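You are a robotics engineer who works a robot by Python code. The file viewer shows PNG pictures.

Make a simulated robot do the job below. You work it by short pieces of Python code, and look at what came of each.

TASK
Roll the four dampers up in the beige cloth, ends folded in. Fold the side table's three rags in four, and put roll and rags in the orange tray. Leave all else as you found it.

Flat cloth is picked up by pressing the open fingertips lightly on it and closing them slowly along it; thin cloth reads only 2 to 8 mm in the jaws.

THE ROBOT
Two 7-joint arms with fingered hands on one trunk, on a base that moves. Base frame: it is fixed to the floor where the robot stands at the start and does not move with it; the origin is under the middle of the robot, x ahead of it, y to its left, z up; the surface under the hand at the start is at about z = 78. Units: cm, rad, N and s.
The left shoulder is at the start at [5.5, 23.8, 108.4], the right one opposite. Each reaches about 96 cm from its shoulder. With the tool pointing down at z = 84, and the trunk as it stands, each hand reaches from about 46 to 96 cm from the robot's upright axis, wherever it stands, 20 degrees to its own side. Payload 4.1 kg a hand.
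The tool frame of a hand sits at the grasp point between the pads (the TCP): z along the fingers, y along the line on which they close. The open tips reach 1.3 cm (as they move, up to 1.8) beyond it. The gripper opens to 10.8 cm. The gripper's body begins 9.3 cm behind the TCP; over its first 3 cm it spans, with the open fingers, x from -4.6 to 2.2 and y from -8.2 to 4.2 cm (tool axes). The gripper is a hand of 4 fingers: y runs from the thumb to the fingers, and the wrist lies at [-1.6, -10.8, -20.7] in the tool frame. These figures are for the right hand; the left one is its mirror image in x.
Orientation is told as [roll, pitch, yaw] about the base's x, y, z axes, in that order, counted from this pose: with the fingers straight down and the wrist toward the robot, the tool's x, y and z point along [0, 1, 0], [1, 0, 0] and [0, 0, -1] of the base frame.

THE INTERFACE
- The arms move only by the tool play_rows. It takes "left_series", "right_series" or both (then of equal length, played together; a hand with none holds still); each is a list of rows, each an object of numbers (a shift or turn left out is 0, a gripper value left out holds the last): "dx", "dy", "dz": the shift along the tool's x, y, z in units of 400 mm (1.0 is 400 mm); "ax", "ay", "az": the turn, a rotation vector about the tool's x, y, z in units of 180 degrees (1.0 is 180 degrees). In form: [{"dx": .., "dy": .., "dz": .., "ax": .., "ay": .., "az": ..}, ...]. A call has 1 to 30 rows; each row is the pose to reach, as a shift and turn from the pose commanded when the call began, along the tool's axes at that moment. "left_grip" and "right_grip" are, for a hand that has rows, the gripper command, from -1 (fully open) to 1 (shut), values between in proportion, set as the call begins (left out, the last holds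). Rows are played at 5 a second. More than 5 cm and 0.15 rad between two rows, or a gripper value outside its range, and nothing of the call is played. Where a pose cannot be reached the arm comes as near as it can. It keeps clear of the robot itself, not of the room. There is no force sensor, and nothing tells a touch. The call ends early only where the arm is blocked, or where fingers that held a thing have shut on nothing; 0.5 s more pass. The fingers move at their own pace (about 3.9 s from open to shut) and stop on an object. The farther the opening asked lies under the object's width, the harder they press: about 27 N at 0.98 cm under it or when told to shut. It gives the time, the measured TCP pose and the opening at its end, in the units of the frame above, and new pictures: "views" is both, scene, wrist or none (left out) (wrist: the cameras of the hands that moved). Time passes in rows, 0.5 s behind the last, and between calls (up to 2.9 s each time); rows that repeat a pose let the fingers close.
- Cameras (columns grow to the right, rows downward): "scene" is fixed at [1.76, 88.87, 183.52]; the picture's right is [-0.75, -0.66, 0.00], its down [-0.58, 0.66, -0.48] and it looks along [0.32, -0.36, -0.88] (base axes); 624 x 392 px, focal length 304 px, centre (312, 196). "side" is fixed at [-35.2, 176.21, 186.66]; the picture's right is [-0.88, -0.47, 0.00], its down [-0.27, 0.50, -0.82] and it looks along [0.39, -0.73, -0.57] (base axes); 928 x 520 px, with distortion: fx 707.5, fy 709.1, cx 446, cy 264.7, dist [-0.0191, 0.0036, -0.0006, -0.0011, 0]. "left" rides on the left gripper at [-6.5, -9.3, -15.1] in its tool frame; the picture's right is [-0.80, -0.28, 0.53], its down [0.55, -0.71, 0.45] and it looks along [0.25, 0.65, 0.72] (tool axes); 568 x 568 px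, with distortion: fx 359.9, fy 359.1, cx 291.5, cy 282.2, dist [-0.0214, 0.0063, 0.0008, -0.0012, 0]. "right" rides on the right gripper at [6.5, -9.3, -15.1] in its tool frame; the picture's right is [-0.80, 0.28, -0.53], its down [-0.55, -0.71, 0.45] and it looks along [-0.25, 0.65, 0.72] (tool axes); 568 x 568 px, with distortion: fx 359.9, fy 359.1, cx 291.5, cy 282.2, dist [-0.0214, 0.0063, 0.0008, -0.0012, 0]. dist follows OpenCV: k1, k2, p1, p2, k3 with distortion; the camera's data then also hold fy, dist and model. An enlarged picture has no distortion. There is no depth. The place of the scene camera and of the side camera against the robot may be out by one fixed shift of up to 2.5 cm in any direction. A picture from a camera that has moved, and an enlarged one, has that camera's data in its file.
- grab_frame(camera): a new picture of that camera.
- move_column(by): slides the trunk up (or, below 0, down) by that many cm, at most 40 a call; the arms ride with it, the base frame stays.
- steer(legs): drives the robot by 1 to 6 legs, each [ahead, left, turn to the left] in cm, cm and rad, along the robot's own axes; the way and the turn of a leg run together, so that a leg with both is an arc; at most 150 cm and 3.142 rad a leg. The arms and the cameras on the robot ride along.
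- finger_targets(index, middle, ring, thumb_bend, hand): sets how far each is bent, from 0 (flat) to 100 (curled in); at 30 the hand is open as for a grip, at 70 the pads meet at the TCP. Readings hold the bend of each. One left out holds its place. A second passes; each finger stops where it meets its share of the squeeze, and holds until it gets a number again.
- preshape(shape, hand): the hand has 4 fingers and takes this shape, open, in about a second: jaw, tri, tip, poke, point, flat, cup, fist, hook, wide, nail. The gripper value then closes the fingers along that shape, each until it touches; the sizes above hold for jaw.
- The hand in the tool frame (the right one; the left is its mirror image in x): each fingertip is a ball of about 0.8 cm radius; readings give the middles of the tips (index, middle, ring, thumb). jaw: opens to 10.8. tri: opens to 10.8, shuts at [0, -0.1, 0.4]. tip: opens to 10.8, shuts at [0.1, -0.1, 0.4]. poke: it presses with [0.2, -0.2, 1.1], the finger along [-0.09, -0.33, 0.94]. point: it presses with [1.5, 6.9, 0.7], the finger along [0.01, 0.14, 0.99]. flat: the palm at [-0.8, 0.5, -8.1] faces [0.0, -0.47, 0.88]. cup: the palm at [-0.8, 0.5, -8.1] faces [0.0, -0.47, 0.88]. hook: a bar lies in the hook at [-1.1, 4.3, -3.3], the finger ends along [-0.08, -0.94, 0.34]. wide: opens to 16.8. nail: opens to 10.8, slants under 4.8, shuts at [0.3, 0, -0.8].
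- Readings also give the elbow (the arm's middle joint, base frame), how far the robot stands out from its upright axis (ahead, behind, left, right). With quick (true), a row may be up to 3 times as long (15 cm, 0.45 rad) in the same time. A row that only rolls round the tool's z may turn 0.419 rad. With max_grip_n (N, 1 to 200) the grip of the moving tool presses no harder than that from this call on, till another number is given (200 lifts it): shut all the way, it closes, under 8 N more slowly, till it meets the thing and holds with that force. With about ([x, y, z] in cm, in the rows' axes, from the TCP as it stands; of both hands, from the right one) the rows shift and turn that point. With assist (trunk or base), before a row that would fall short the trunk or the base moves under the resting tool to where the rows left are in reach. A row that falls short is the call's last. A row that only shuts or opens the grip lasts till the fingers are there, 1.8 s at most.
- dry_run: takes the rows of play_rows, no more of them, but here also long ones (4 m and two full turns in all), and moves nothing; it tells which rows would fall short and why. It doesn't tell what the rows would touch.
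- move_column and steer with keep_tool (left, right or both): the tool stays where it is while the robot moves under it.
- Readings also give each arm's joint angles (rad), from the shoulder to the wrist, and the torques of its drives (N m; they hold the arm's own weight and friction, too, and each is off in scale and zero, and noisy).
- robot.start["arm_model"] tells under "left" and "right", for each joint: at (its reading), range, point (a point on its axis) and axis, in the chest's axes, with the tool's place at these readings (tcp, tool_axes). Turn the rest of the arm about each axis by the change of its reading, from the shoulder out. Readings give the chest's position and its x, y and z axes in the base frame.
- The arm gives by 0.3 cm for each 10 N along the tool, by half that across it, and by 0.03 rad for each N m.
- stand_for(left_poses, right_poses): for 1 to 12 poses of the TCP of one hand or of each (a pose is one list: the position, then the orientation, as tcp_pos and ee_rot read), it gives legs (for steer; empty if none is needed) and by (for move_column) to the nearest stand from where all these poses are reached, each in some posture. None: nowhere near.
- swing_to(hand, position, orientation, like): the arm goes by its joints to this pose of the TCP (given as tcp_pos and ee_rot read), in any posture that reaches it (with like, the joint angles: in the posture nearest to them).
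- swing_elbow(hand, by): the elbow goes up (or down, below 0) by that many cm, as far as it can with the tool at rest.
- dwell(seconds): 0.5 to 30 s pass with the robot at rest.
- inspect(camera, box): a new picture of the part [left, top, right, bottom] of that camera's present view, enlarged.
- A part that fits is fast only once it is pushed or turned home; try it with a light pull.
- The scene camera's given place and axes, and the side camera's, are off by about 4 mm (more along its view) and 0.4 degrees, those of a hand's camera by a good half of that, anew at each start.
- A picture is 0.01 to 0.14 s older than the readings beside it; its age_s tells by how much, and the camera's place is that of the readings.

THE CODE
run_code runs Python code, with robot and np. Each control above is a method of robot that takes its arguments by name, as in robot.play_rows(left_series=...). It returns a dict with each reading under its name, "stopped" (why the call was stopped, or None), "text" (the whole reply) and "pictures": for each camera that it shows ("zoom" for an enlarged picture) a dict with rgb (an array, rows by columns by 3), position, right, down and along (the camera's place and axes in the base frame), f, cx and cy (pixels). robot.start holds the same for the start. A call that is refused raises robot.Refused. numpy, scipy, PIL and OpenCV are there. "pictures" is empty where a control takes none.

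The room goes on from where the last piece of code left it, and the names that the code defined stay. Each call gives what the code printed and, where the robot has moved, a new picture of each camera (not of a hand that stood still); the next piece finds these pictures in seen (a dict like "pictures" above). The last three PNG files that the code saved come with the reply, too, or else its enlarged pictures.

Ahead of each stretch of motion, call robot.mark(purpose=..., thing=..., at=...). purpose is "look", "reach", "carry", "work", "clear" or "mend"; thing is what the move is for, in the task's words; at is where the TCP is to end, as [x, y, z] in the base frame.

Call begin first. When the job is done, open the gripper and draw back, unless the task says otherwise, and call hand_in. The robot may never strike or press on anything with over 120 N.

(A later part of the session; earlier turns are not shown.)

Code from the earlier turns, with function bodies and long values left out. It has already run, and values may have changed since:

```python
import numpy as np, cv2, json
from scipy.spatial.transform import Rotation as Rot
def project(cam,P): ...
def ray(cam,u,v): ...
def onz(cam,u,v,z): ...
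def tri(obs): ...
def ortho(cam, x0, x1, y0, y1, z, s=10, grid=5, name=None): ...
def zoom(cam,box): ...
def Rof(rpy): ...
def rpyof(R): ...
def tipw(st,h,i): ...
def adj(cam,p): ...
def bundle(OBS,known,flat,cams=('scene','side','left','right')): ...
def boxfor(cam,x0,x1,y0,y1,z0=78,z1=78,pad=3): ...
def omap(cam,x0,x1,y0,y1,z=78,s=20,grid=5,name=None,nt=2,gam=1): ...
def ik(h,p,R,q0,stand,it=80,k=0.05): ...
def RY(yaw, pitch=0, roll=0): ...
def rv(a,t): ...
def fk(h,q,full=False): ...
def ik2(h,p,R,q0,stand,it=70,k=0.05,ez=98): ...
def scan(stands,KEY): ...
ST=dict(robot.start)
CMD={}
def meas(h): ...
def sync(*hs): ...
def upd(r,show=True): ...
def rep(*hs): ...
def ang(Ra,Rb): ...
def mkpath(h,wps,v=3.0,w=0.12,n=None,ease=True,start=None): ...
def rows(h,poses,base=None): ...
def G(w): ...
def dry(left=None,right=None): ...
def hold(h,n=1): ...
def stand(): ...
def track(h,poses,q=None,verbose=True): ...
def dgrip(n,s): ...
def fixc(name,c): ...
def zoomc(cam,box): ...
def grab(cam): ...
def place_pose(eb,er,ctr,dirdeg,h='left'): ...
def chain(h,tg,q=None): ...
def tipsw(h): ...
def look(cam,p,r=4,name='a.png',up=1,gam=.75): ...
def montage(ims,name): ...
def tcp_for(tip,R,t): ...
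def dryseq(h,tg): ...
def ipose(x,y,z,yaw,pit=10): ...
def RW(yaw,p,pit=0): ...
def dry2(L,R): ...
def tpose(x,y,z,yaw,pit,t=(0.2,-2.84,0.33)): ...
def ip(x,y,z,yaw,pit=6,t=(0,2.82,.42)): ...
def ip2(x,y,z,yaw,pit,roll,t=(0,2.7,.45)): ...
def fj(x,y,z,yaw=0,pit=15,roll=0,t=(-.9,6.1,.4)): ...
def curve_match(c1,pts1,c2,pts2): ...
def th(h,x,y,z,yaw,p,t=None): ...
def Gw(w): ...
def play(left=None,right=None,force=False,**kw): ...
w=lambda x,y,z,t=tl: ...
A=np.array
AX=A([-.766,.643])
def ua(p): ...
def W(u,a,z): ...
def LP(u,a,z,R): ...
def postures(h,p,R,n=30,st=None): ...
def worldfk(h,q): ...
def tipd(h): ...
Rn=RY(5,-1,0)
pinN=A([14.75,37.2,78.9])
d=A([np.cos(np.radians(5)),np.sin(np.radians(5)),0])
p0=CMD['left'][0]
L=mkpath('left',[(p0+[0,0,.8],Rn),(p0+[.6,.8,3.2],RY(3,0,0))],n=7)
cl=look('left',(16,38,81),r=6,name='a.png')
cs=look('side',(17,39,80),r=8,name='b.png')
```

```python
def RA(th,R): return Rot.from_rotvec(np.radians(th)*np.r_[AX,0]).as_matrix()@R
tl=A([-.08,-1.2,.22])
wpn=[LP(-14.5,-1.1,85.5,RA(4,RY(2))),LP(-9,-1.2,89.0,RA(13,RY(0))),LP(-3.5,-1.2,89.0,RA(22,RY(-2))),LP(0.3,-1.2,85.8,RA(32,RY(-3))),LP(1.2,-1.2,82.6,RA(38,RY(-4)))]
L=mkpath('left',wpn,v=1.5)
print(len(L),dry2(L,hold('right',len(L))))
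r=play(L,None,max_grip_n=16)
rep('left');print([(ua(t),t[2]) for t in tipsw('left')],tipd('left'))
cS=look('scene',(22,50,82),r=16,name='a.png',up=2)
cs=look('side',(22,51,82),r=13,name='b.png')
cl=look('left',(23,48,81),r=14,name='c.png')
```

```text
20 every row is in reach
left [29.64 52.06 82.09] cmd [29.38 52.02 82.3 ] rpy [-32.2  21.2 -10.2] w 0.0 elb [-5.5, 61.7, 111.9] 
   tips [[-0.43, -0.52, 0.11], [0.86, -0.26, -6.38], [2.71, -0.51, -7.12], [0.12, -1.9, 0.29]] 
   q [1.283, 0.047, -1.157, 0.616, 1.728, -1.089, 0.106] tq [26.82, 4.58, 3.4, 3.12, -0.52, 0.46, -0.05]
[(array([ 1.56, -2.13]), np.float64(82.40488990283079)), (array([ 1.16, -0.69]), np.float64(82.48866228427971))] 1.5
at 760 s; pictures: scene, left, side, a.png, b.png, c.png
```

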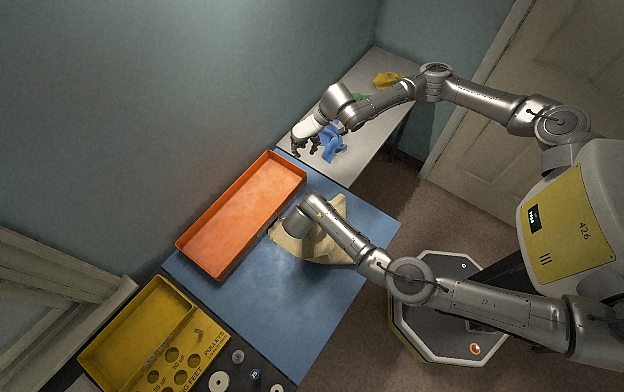

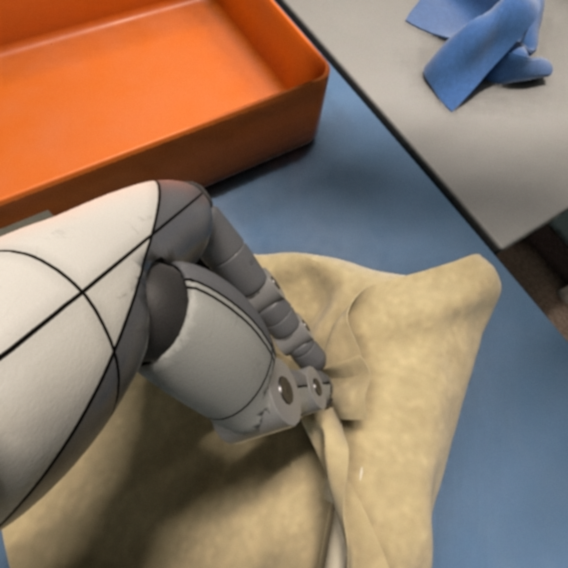

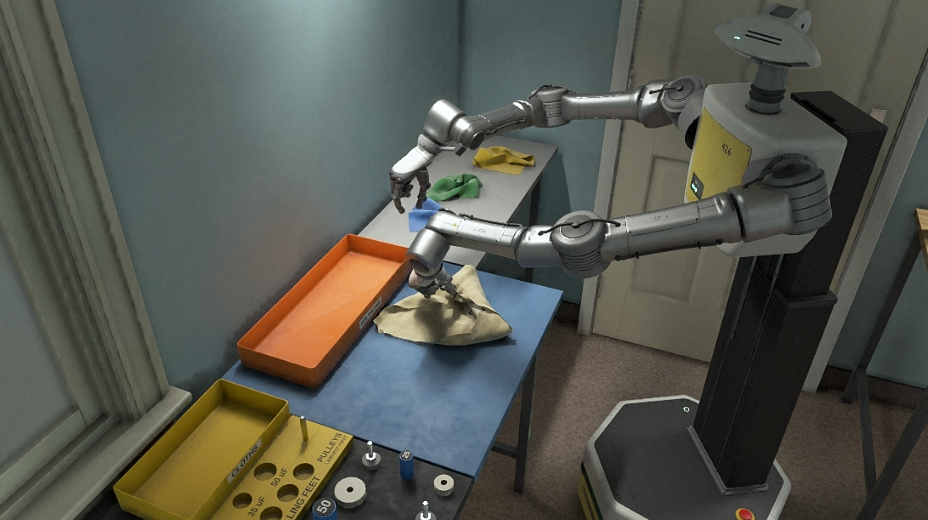

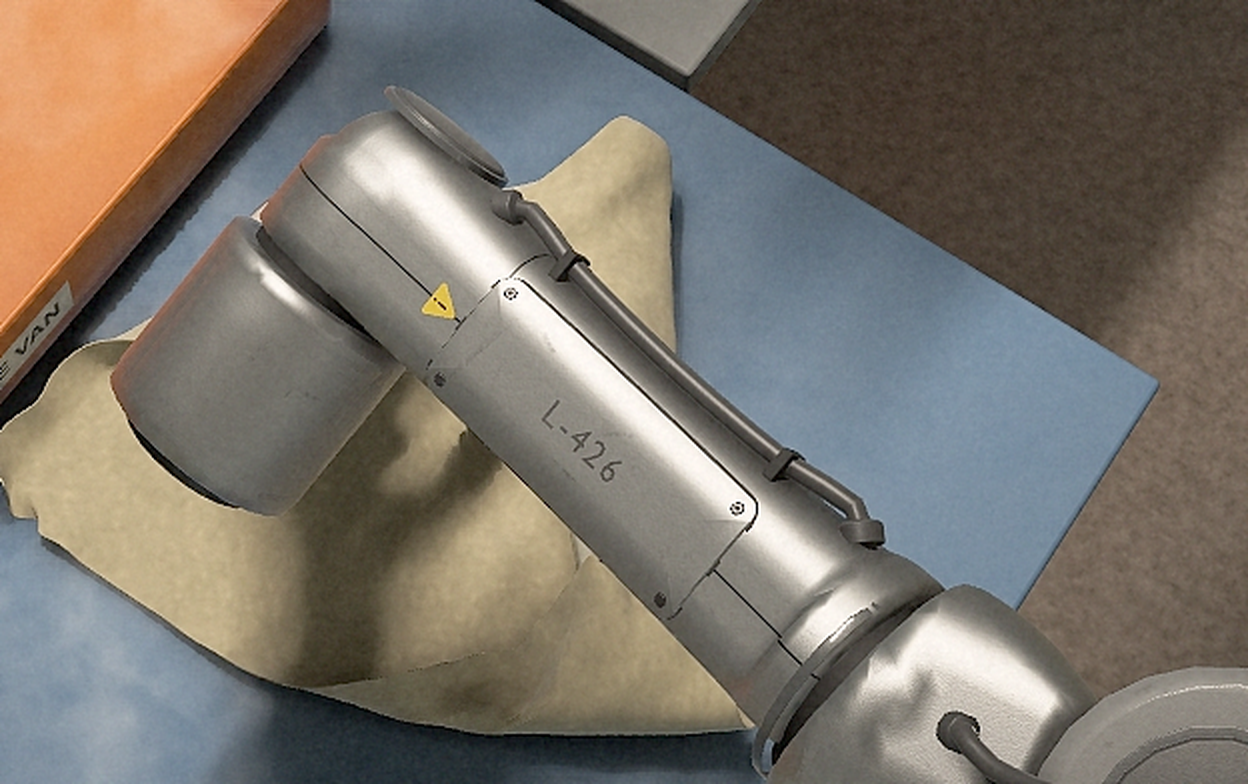

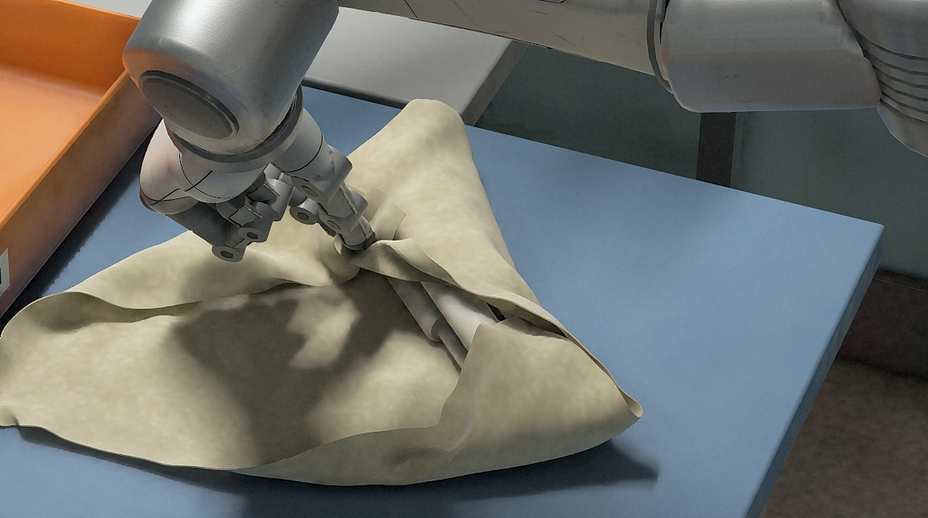

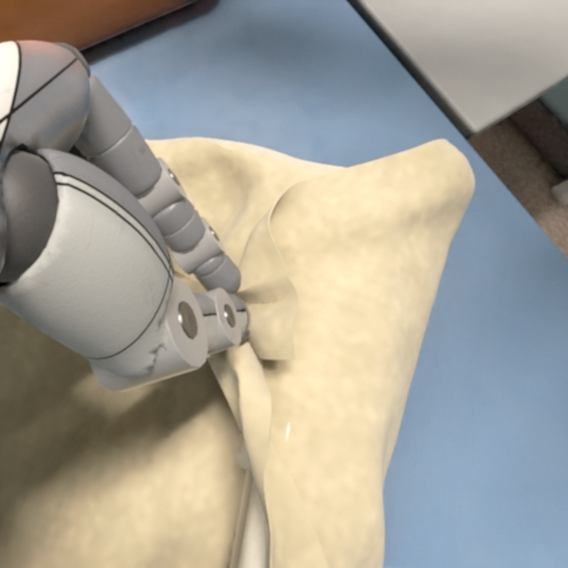

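```python
for p in [(675,300),(672,200),(660,135),(750,728)]:
    print(p,[ua(onz(cS,p[0]/2,p[1]/2,z)) for z in (78.5,80,82)])
for p in [(472,190),(440,280),(405,390),(385,480),(383,560)]:
    print(p,[ua(onz(cl,*p,z)) for z in (78.5,80,82)])
for p in [(470,150),(495,220),(525,280),(570,335),(640,415)]:
    print(p,[ua(onz(cs,*p,z)) for z in (78.5,80,82)])
print(tri([(cl,294,360),(cs,407,212)]))
```

```text
(675, 300) [array([-7.91, -3.45]), array([-7.62, -2.78]), array([-7.24, -1.9 ])]
(672, 200) [array([-8.76, -8.21]), array([-8.46, -7.48]), array([-8.06, -6.51])]
(660, 135) [array([ -8.88, -11.48]), array([ -8.58, -10.7 ]), array([-8.18, -9.67])]
(750, 728) [array([-7.07, 15.36]), array([-6.79, 15.75]), array([-6.43, 16.27])]
(472, 190) [array([-10.56, -10.65]), array([-9.63, -9.83]), array([-8.39, -8.73])]
(440, 280) [array([-9.12, -5.54]), array([-8.29, -5.06]), array([-7.18, -4.43])]
(405, 390) [array([-7.81, -0.31]), array([-7.07, -0.2 ]), array([-6.09, -0.04])]
(385, 480) [array([-7.25,  3.26]), array([-6.55,  3.13]), array([-5.62,  2.95])]
(383, 560) [array([-7.42,  5.93]), array([-6.71,  5.62]), array([-5.76,  5.2 ])]
(470, 150) [array([ -9.65, -10.33]), array([-8.75, -8.41]), array([-7.56, -5.84])]
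(495, 220) [array([-8.29, -3.99]), array([-7.41, -2.15]), array([-6.24,  0.29])]
(525, 280) [array([-7.59,  1.33]), array([-6.72,  3.09]), array([-5.57,  5.44])]
(570, 335) [array([-7.8 ,  6.31]), array([-6.93,  8.  ]), array([-5.77, 10.26])]
(640, 415) [array([-8.3 , 13.27]), array([-7.43, 14.86]), array([-6.26, 16.99])]
(array([25.52, 50.82, 83.65]), array([0.03, 0.03]))
at 760 s; pictures: none, as the robot has not moved
```

```python
Re=RA(38,RY(-4))
L=mkpath('left',[LP(1.2,0.4,81.8,Re)],n=4)
r=play(L,None)
robot.mark(purpose='clear',thing='near corner of the beige cloth',at=[18,68,92])
r=play(hold('left',4),None,lw=3.6)
L=mkpath('left',[LP(2.6,0.9,84,RA(36,RY(-4))),LP(2.5,3,88,RA(25,RY(-4))),(A([15,68,93.]),RY(-4))],v=2.6)
r=play(L,None)
rep('left')
cS=look('scene',(26,53,80),r=19,name='a.png',up=2)
cs=look('side',(24,52,81),r=15,name='b.png')
cr=look('right',(38,65,79),r=9,name='c.png')
```

```text
left [14.99 67.98 92.9 ] cmd [15. 68. 93.] rpy [ 0.    0.23 -3.78] w 3.75 elb [-26.7, 84.6, 119.0] 
   tips [[0.0, 2.54, 0.4], [0.9, -0.44, -5.11], [2.73, -0.74, -5.9], [0.18, -2.59, 0.29]] 
   q [1.206, 0.908, -1.412, 1.97, 0.852, -0.867, 0.874] tq [21.54, 6.92, 8.17, 1.59, -1.64, 0.73, -0.06]
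at 767 s; pictures: scene, left, side, a.png, b.png, c.png
```

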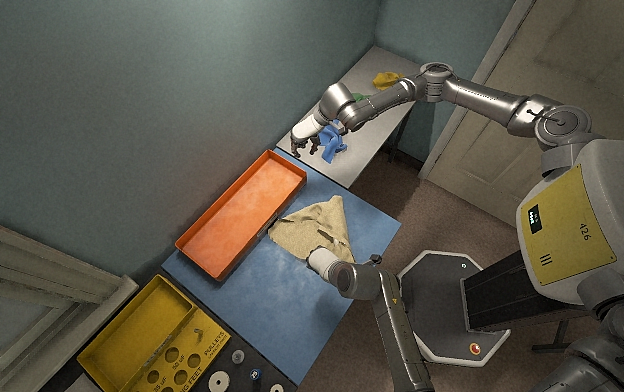

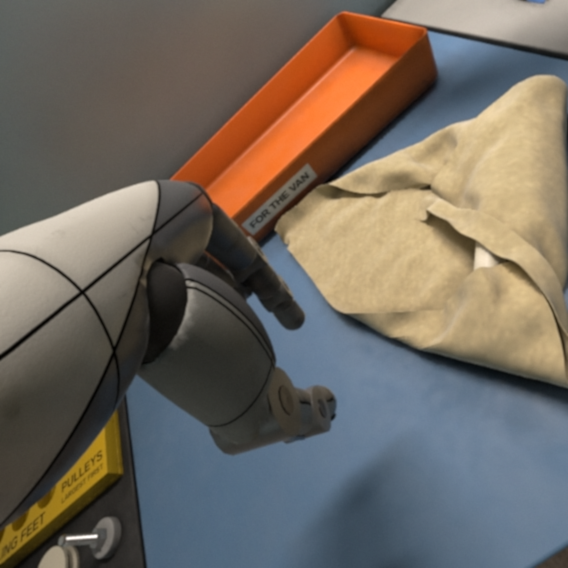

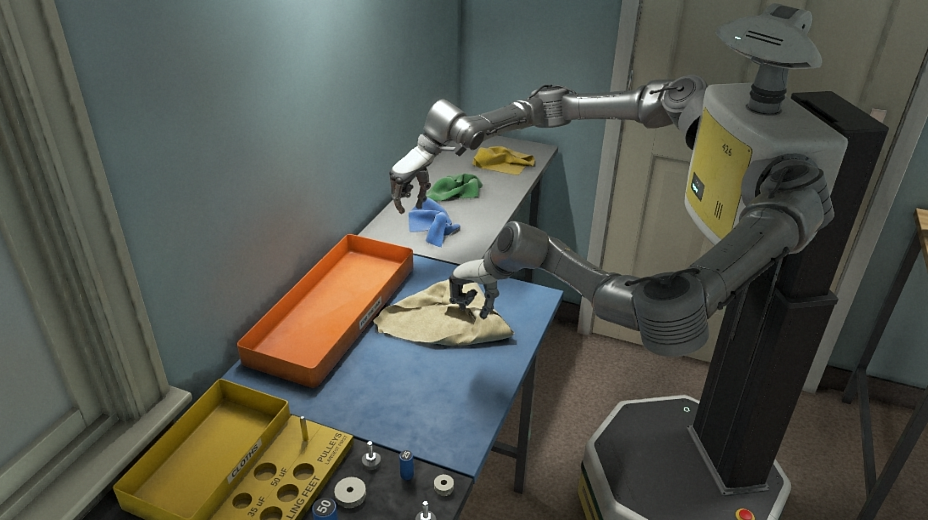

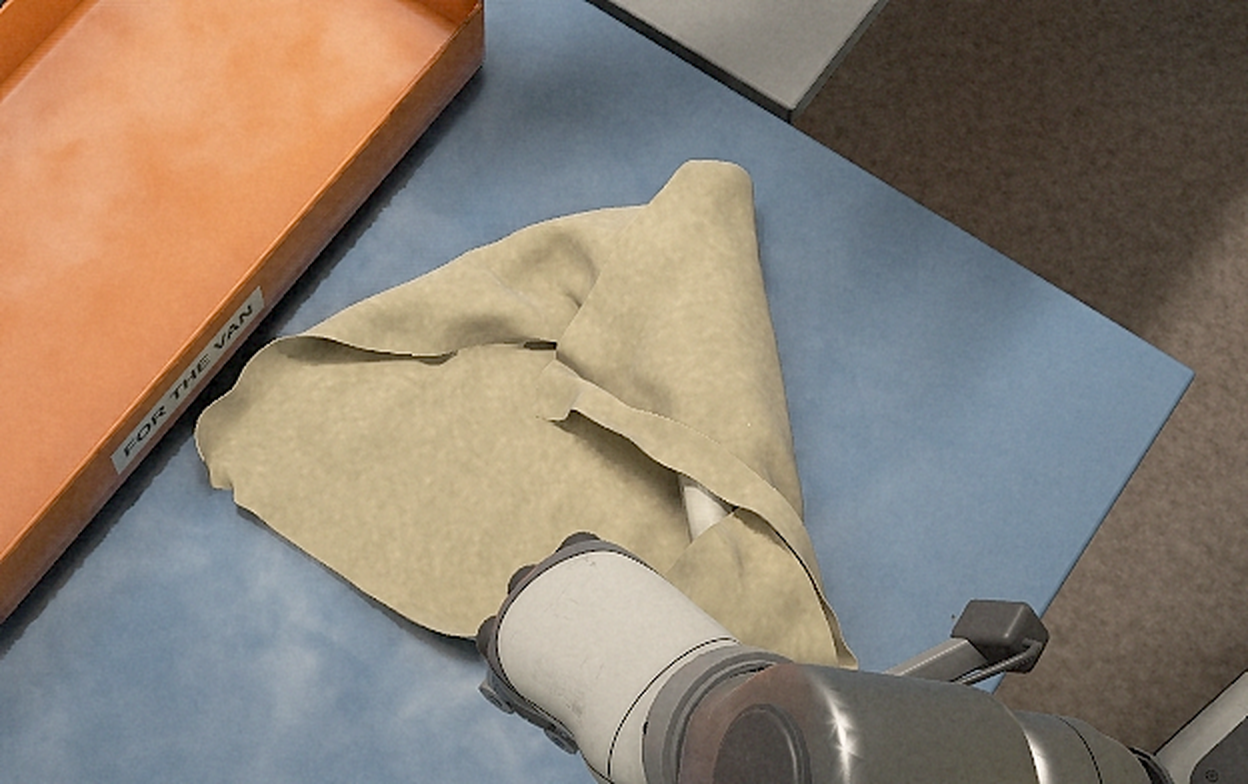

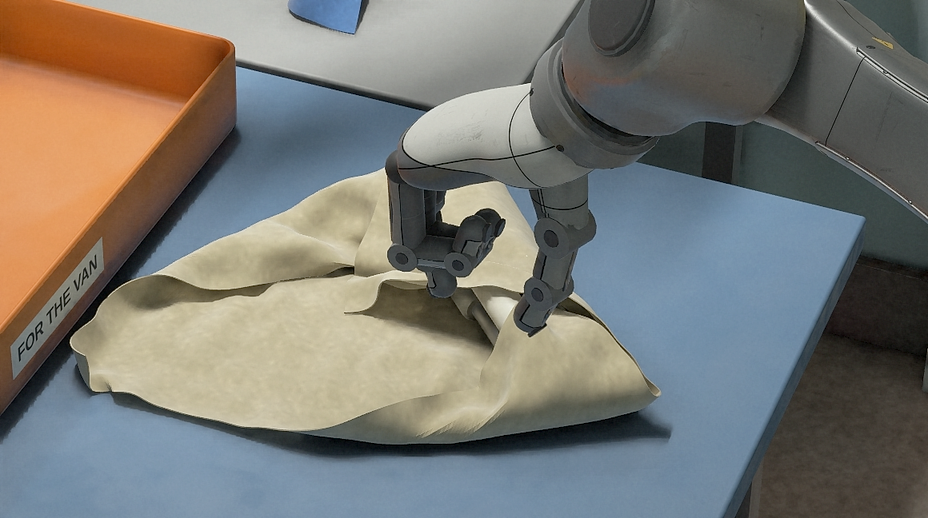

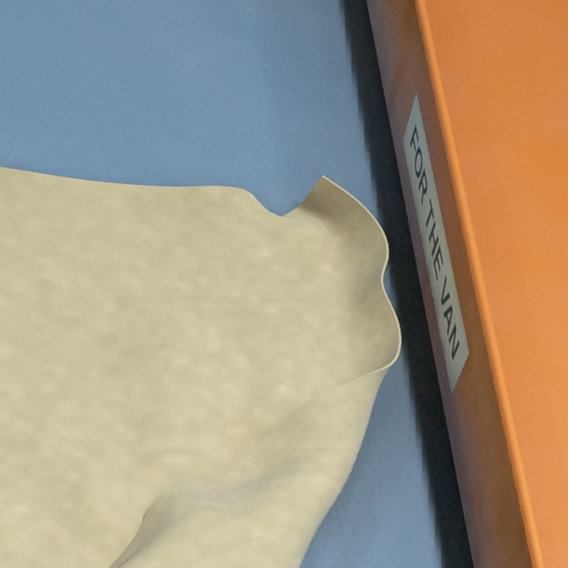

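```python
cl=look('left',(39,65,79),r=6,name='a.png')
cs=look('side',(39,65,79),r=5,name='b.png')
cS=look('scene',(39,65,79),r=6,name='c.png',up=2)
```

```text
at 767 s; pictures: a.png, b.png, c.png
```

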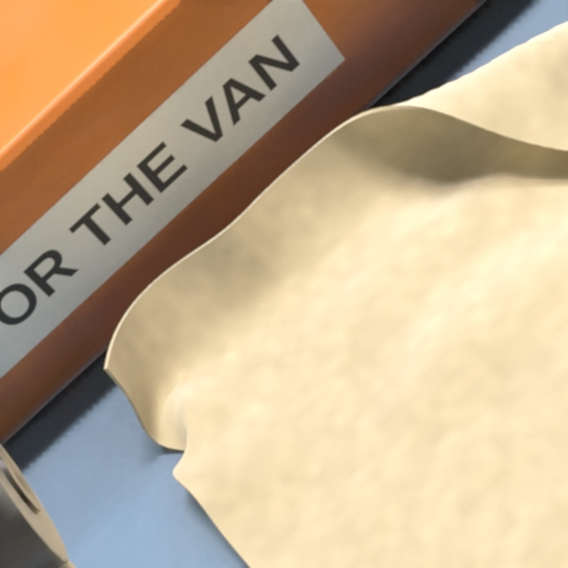

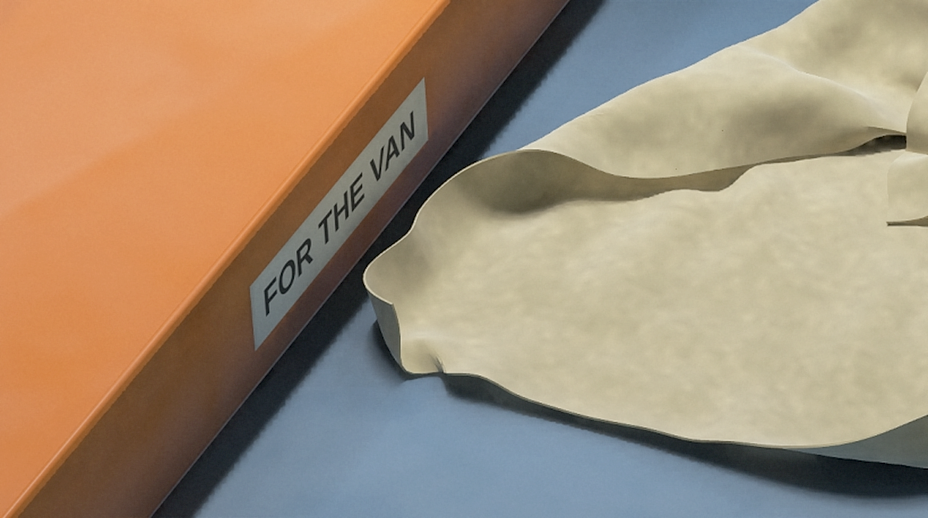

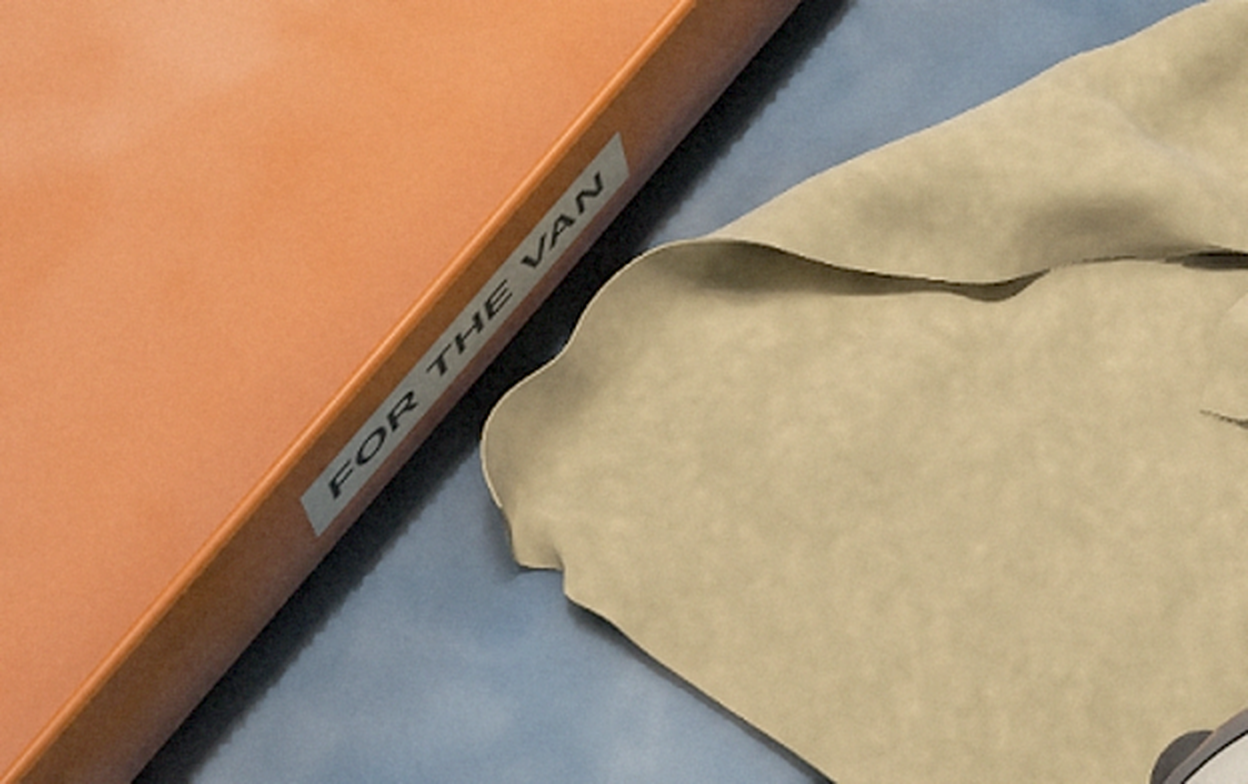

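```python
print('tip',tri([(cl,105,368),(cs,393,303),(cr,323,177)]))
print('base',tri([(cl,165,447),(cs,410,374)]), onz(cs,403,368,78.1), onz(cl,150,435,78.1))
curve_match(cl,[(112,340),(130,305),(165,272),(210,240),(260,190),(330,133),(390,106)],cr,[(323,177),(350,195),(375,220),(388,250),(383,285),(395,315),(400,345),(390,366)])
print('tray foot',onz(cs,160,510,78),onz(cs,370,265,78),onz(cl,5,440,78))
print('label',tri([(cl,345,58),(cs,428,140),(cr,451,390)]))
```

```text
tip (array([39.17, 68.97, 80.21]), array([0.07, 0.05, 0.06]))
base (array([38.49, 69.23, 78.  ]), array([0., 0.])) [38.75 69.19 78.1 ] [38.99 69.37 78.1 ]
[39.15 68.48 80.69] [0.01 0.01]
[40.65 67.94 79.93] [0. 0.]
[41.17 66.97 79.62] [0.01 0.01]
[41.09 65.77 79.58] [0.02 0.02]
[41.3  64.26 79.6 ] [0.01 0.01]
[41.23 62.34 79.63] [0. 0.]
[40.78 61.31 79.95] [0.45 0.45]
tray foot [41.5 77.7 78. ] [42.31 65.5  78.  ] [42.15 72.53 78.  ]
label (array([42.88, 61.21, 79.7 ]), array([0.1 , 0.05, 0.1 ]))
at 767 s; pictures: none, as the robot has not moved
```

```python
tr_=A([0,-.1,.35])
def RP(p,R): return (tcp_for(p,R,tr_),R)
Rt=RY(85,0,-42)
print('finger dir',Rt[:,2])
pt=A([39.9,68.45,79.25])
Rr=mkpath('right',[((41,56,93),RY(70,0,-20)),RP(pt+[-2.2,0,5.5],RY(84,0,-40)),RP(pt+[-1.2,0,2.6],Rt)],v=2.6,w=.1)
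L=mkpath('left',[((4,76,94),RY(5))],n=8)
R2=mkpath('right',[RP(pt,Rt),RP(W(15,1.5,92),RY(82,0,-30)),RP(W(0,2,100),RY(80,0,-10)),RP(W(-13,2.3,95),RY(80,0,10)),RP(W(-18.5,2.5,85),RY(80,0,18)),RP(W(-15,2.5,79.5),RY(80,0,18))],start=Rr[-1],n=15)
print(len(Rr),dry2((L+[L[-1]]*30)[:len(Rr)+15],Rr+R2))
```

```text
finger dir [ 0.67 -0.06 -0.74]
Traceback (most recent call last):
  File "code272", line 9, in <module>
    print(len(Rr),dry2((L+[L[-1]]*30)[:len(Rr)+15],Rr+R2))
                  ~~~~^^^^^^^^^^^^^^^^^^^^^^^^^^^^^^^^^^^
  File "code79", line 4, in dry2
    r=robot.dry_run(left_series=rows('left',L),right_series=rows('right',R))
Refused: the rows must be a list of 1 to 30 entries
at 767 s; pictures: none, as the robot has not moved
```

```python
Rs=Rr[1::2]+[Rr[-1]]
print(len(Rr),dry2([L[-1]]*(len(Rs)+15),Rs+R2))
robot.mark(purpose='reach',thing='far corner of the beige cloth',at=list(RP(pt,Rt)[0]))
r=play(L,Rr,rw=2.5)
rep('right');print(tipsw('right'))
cr=look('right',(40,68,79.5),r=6,name='a.png')
cs=look('side',(39.5,68,80.5),r=6,name='b.png')
cS=look('scene',(39,67,80),r=8,name='c.png',up=2)
```

```text
16 every row is in reach
right [38.55 68.58 82.1 ] cmd [38.48 68.57 82.11] rpy [-41.88   0.11  84.8 ] w 2.38 elb [16.8, 26.2, 104.8] 
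   tips [[0.02, 1.96, 0.51], [-0.97, -0.44, -5.11], [-2.67, -0.81, -5.96], [-0.14, -2.08, 0.3]] 
   q [1.018, 0.328, -1.265, 1.045, 0.18, -0.763, 0.344] tq [25.34, 5.35, 9.28, 4.56, -1.06, 0.25, -0.18]
[array([39.05, 70.5 , 81.7 ]), array([38.66, 66.48, 81.97])]
at 772 s; pictures: scene, right, left, side, a.png, b.png, c.png
```

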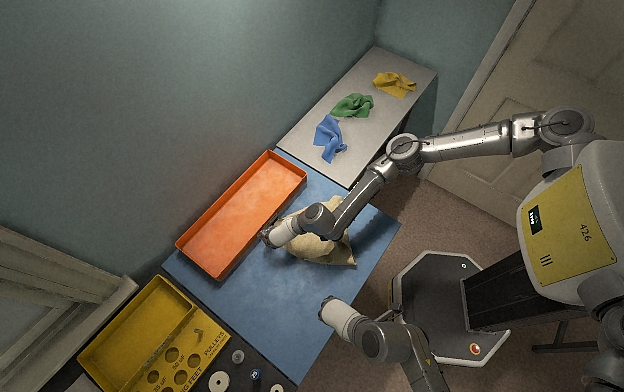

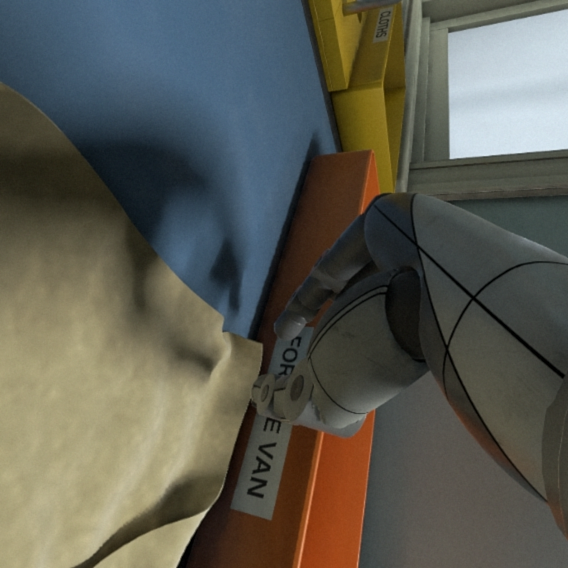

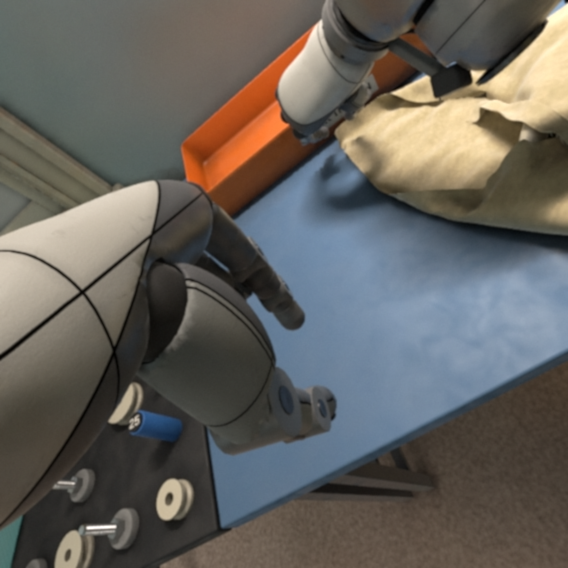

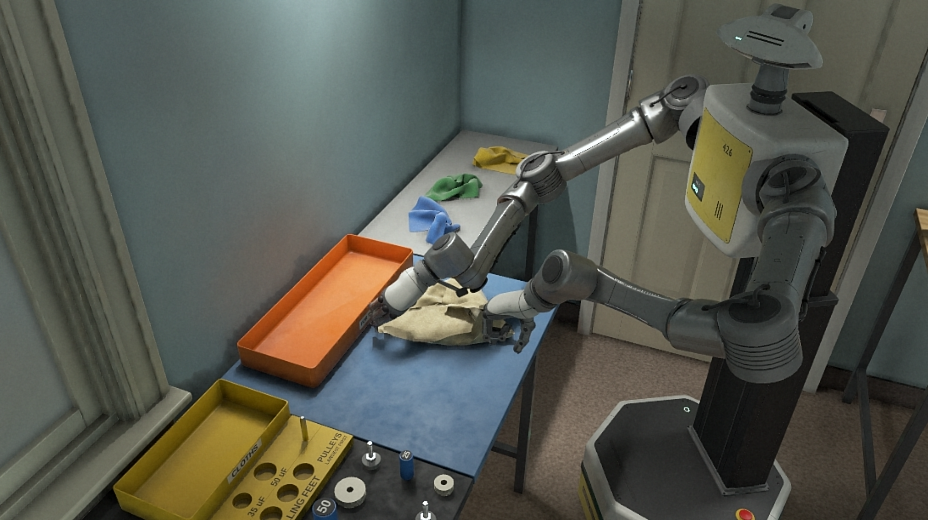

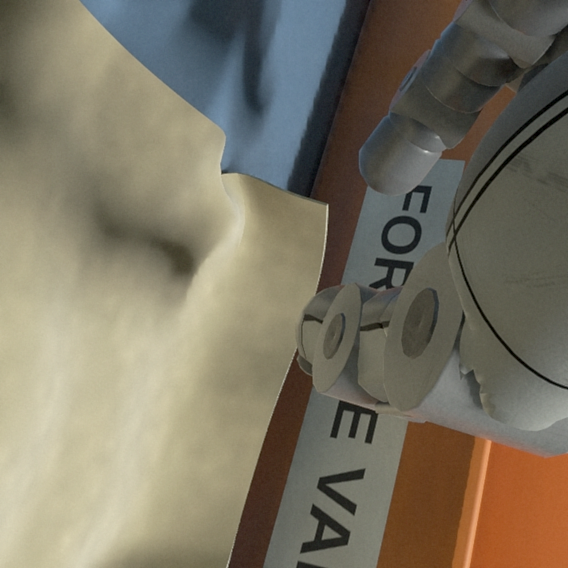

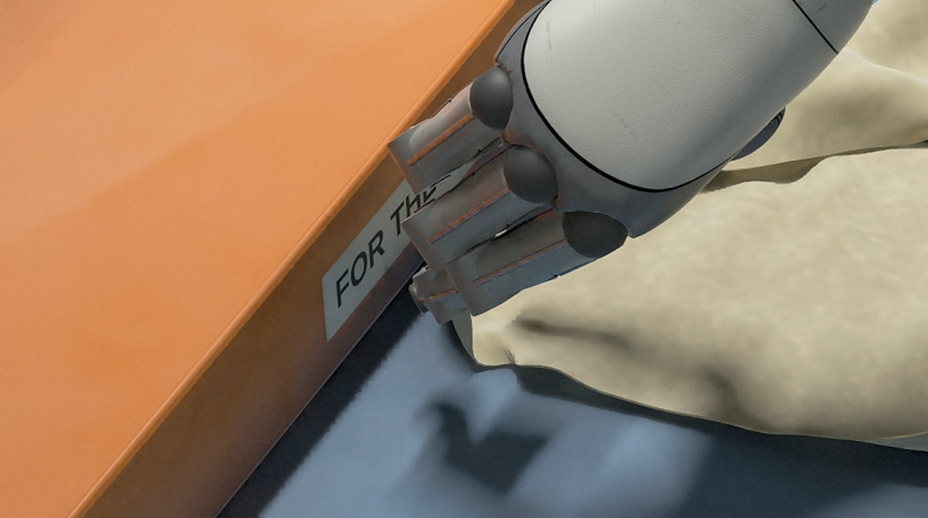

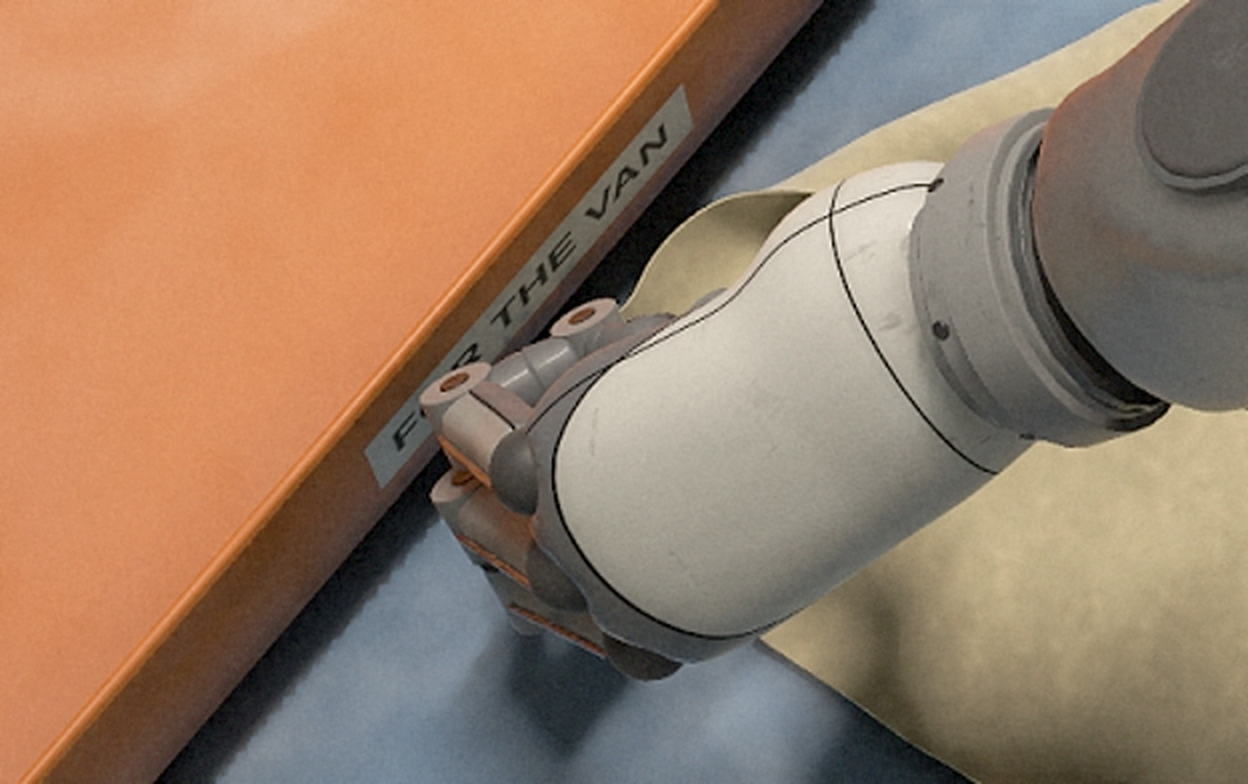

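```python
print('ring knuckle',tri([(cS,445/2,383/2),(cs,398,150)]))
print('rim',onz(cS,400/2,352/2,83.9),onz(cs,350,195,83.9))
print('tip',tri([(cr,328,206),(cl,105,368)]))
print('cam',meas('right')[0]+meas('right')[1]@[6.5,-9.3,-15.1])
```

```text
ring knuckle (array([39.87, 70.71, 86.52]), array([0.01, 0.01]))
rim [42.19 70.38 83.9 ] [41.91 70.38 83.9 ]
tip (array([38.18, 68.9 , 80.92]), array([0.1, 0.1]))
cam [22.85 60.68 89.02]
at 772 s; pictures: none, as the robot has not moved
```

```python
pt=A([39.75,68.5,79.3])
r=play(None,mkpath('right',[RP(pt+[-.3,0,1.0],Rt),RP(pt,Rt)],n=5))
r=play(None,hold('right',6),right_grip=1,max_grip_n=12)
rep('right');print(tipsw('right'),tipd('right'))
cr=look('right',(40,68,79.5),r=5,name='a.png')
cs=look('side',(39.5,68,80),r=5,name='b.png')
```

```text
right [39.54 68.61 79.56] cmd [39.53 68.62 79.56] rpy [-41.88   0.11  84.8 ] w 0.0 elb [15.6, 27.2, 103.8] 
   tips [[0.07, 0.61, 0.54], [-0.89, -0.34, -6.27], [-2.64, -0.44, -7.1], [0.06, -0.9, 0.46]] 
   q [1.004, 0.283, -1.271, 0.92, 0.157, -0.675, 0.351] tq [25.78, 5.66, 8.52, 3.92, -0.91, 0.2, -0.26]
[array([39.9 , 69.19, 79.11]), array([39.72, 67.69, 79.18])] 1.51
at 776 s; pictures: scene, right, side, a.png, b.png
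```

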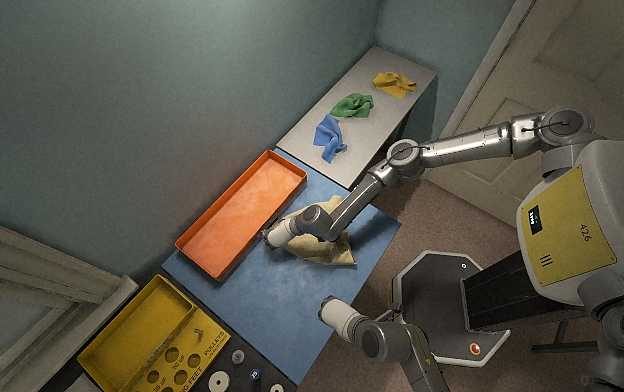

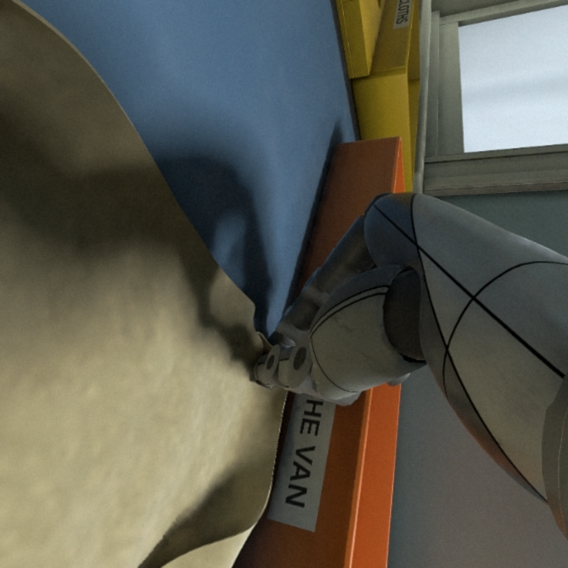

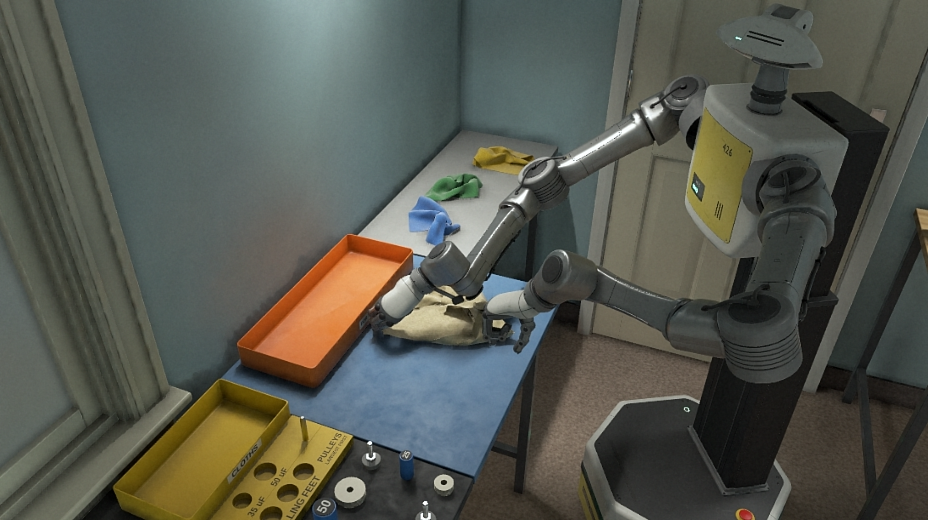

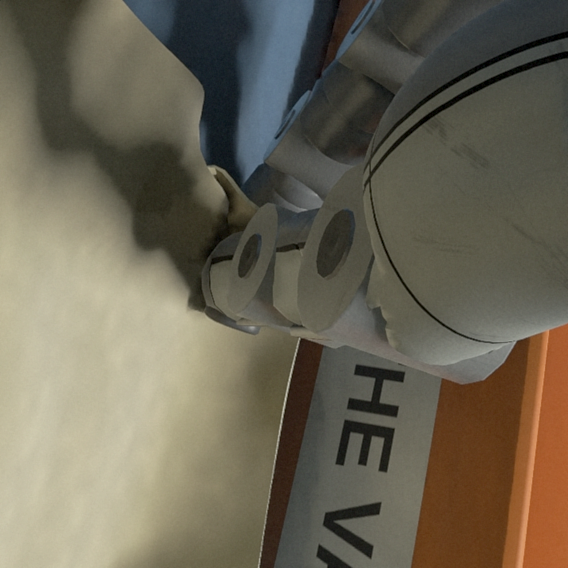

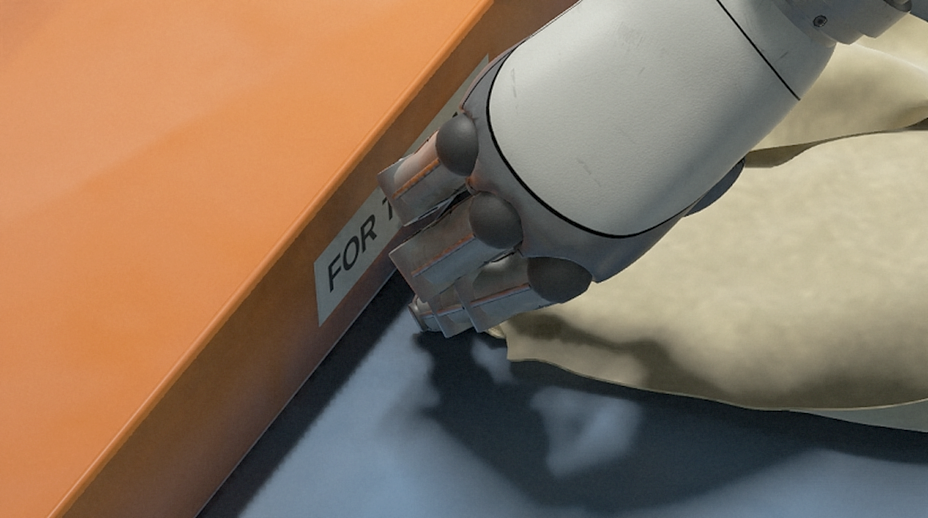

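```python
robot.mark(purpose='work',thing='roll the beige cloth over the dampers',at=list(W(-15,2.3,80)))
tr_=A([0.05,-.15,.5])
Rr=mkpath('right',[RP(W(19.6,1.2,82.5),Rt),RP(W(15.3,1.5,91),RY(83,0,-34)),RP(W(8,1.8,97.6),RY(81,0,-22)),RP(W(0,2,100.2),RY(80,0,-10)),RP(W(-6,2.1,99),RY(80,0,0))],v=2.0)
r=play(None,Rr,max_grip_n=18)
rep('right');print(tipsw('right'),tipd('right'))
cl=look('left',(22,52,84),r=15,name='a.png')
cs=look('side',(23,51,87),r=15,name='b.png')
cS=look('scene',(22,50,83),r=17,name='c.png',up=2)
```

```text
right [21.18 48.77 99.48] cmd [21.11 48.79 99.5 ] rpy [ 0.17  0.11 79.87] w 0.0 elb [23.4, 4.6, 111.4] 
   tips [[0.16, 0.56, 0.55], [-0.89, -0.34, -6.27], [-2.64, -0.44, -7.1], [0.08, -0.94, 0.54]] 
   q [0.876, 0.927, -0.838, 2.213, 0.997, -1.248, 0.56] tq [19.94, 9.49, 11.58, 3.42, -1.01, 0.55, -0.3]
[array([21.12, 49.35, 98.93]), array([20.93, 47.86, 98.94])] 1.5
at 782 s; pictures: scene, right, side, a.png, b.png, c.png
```

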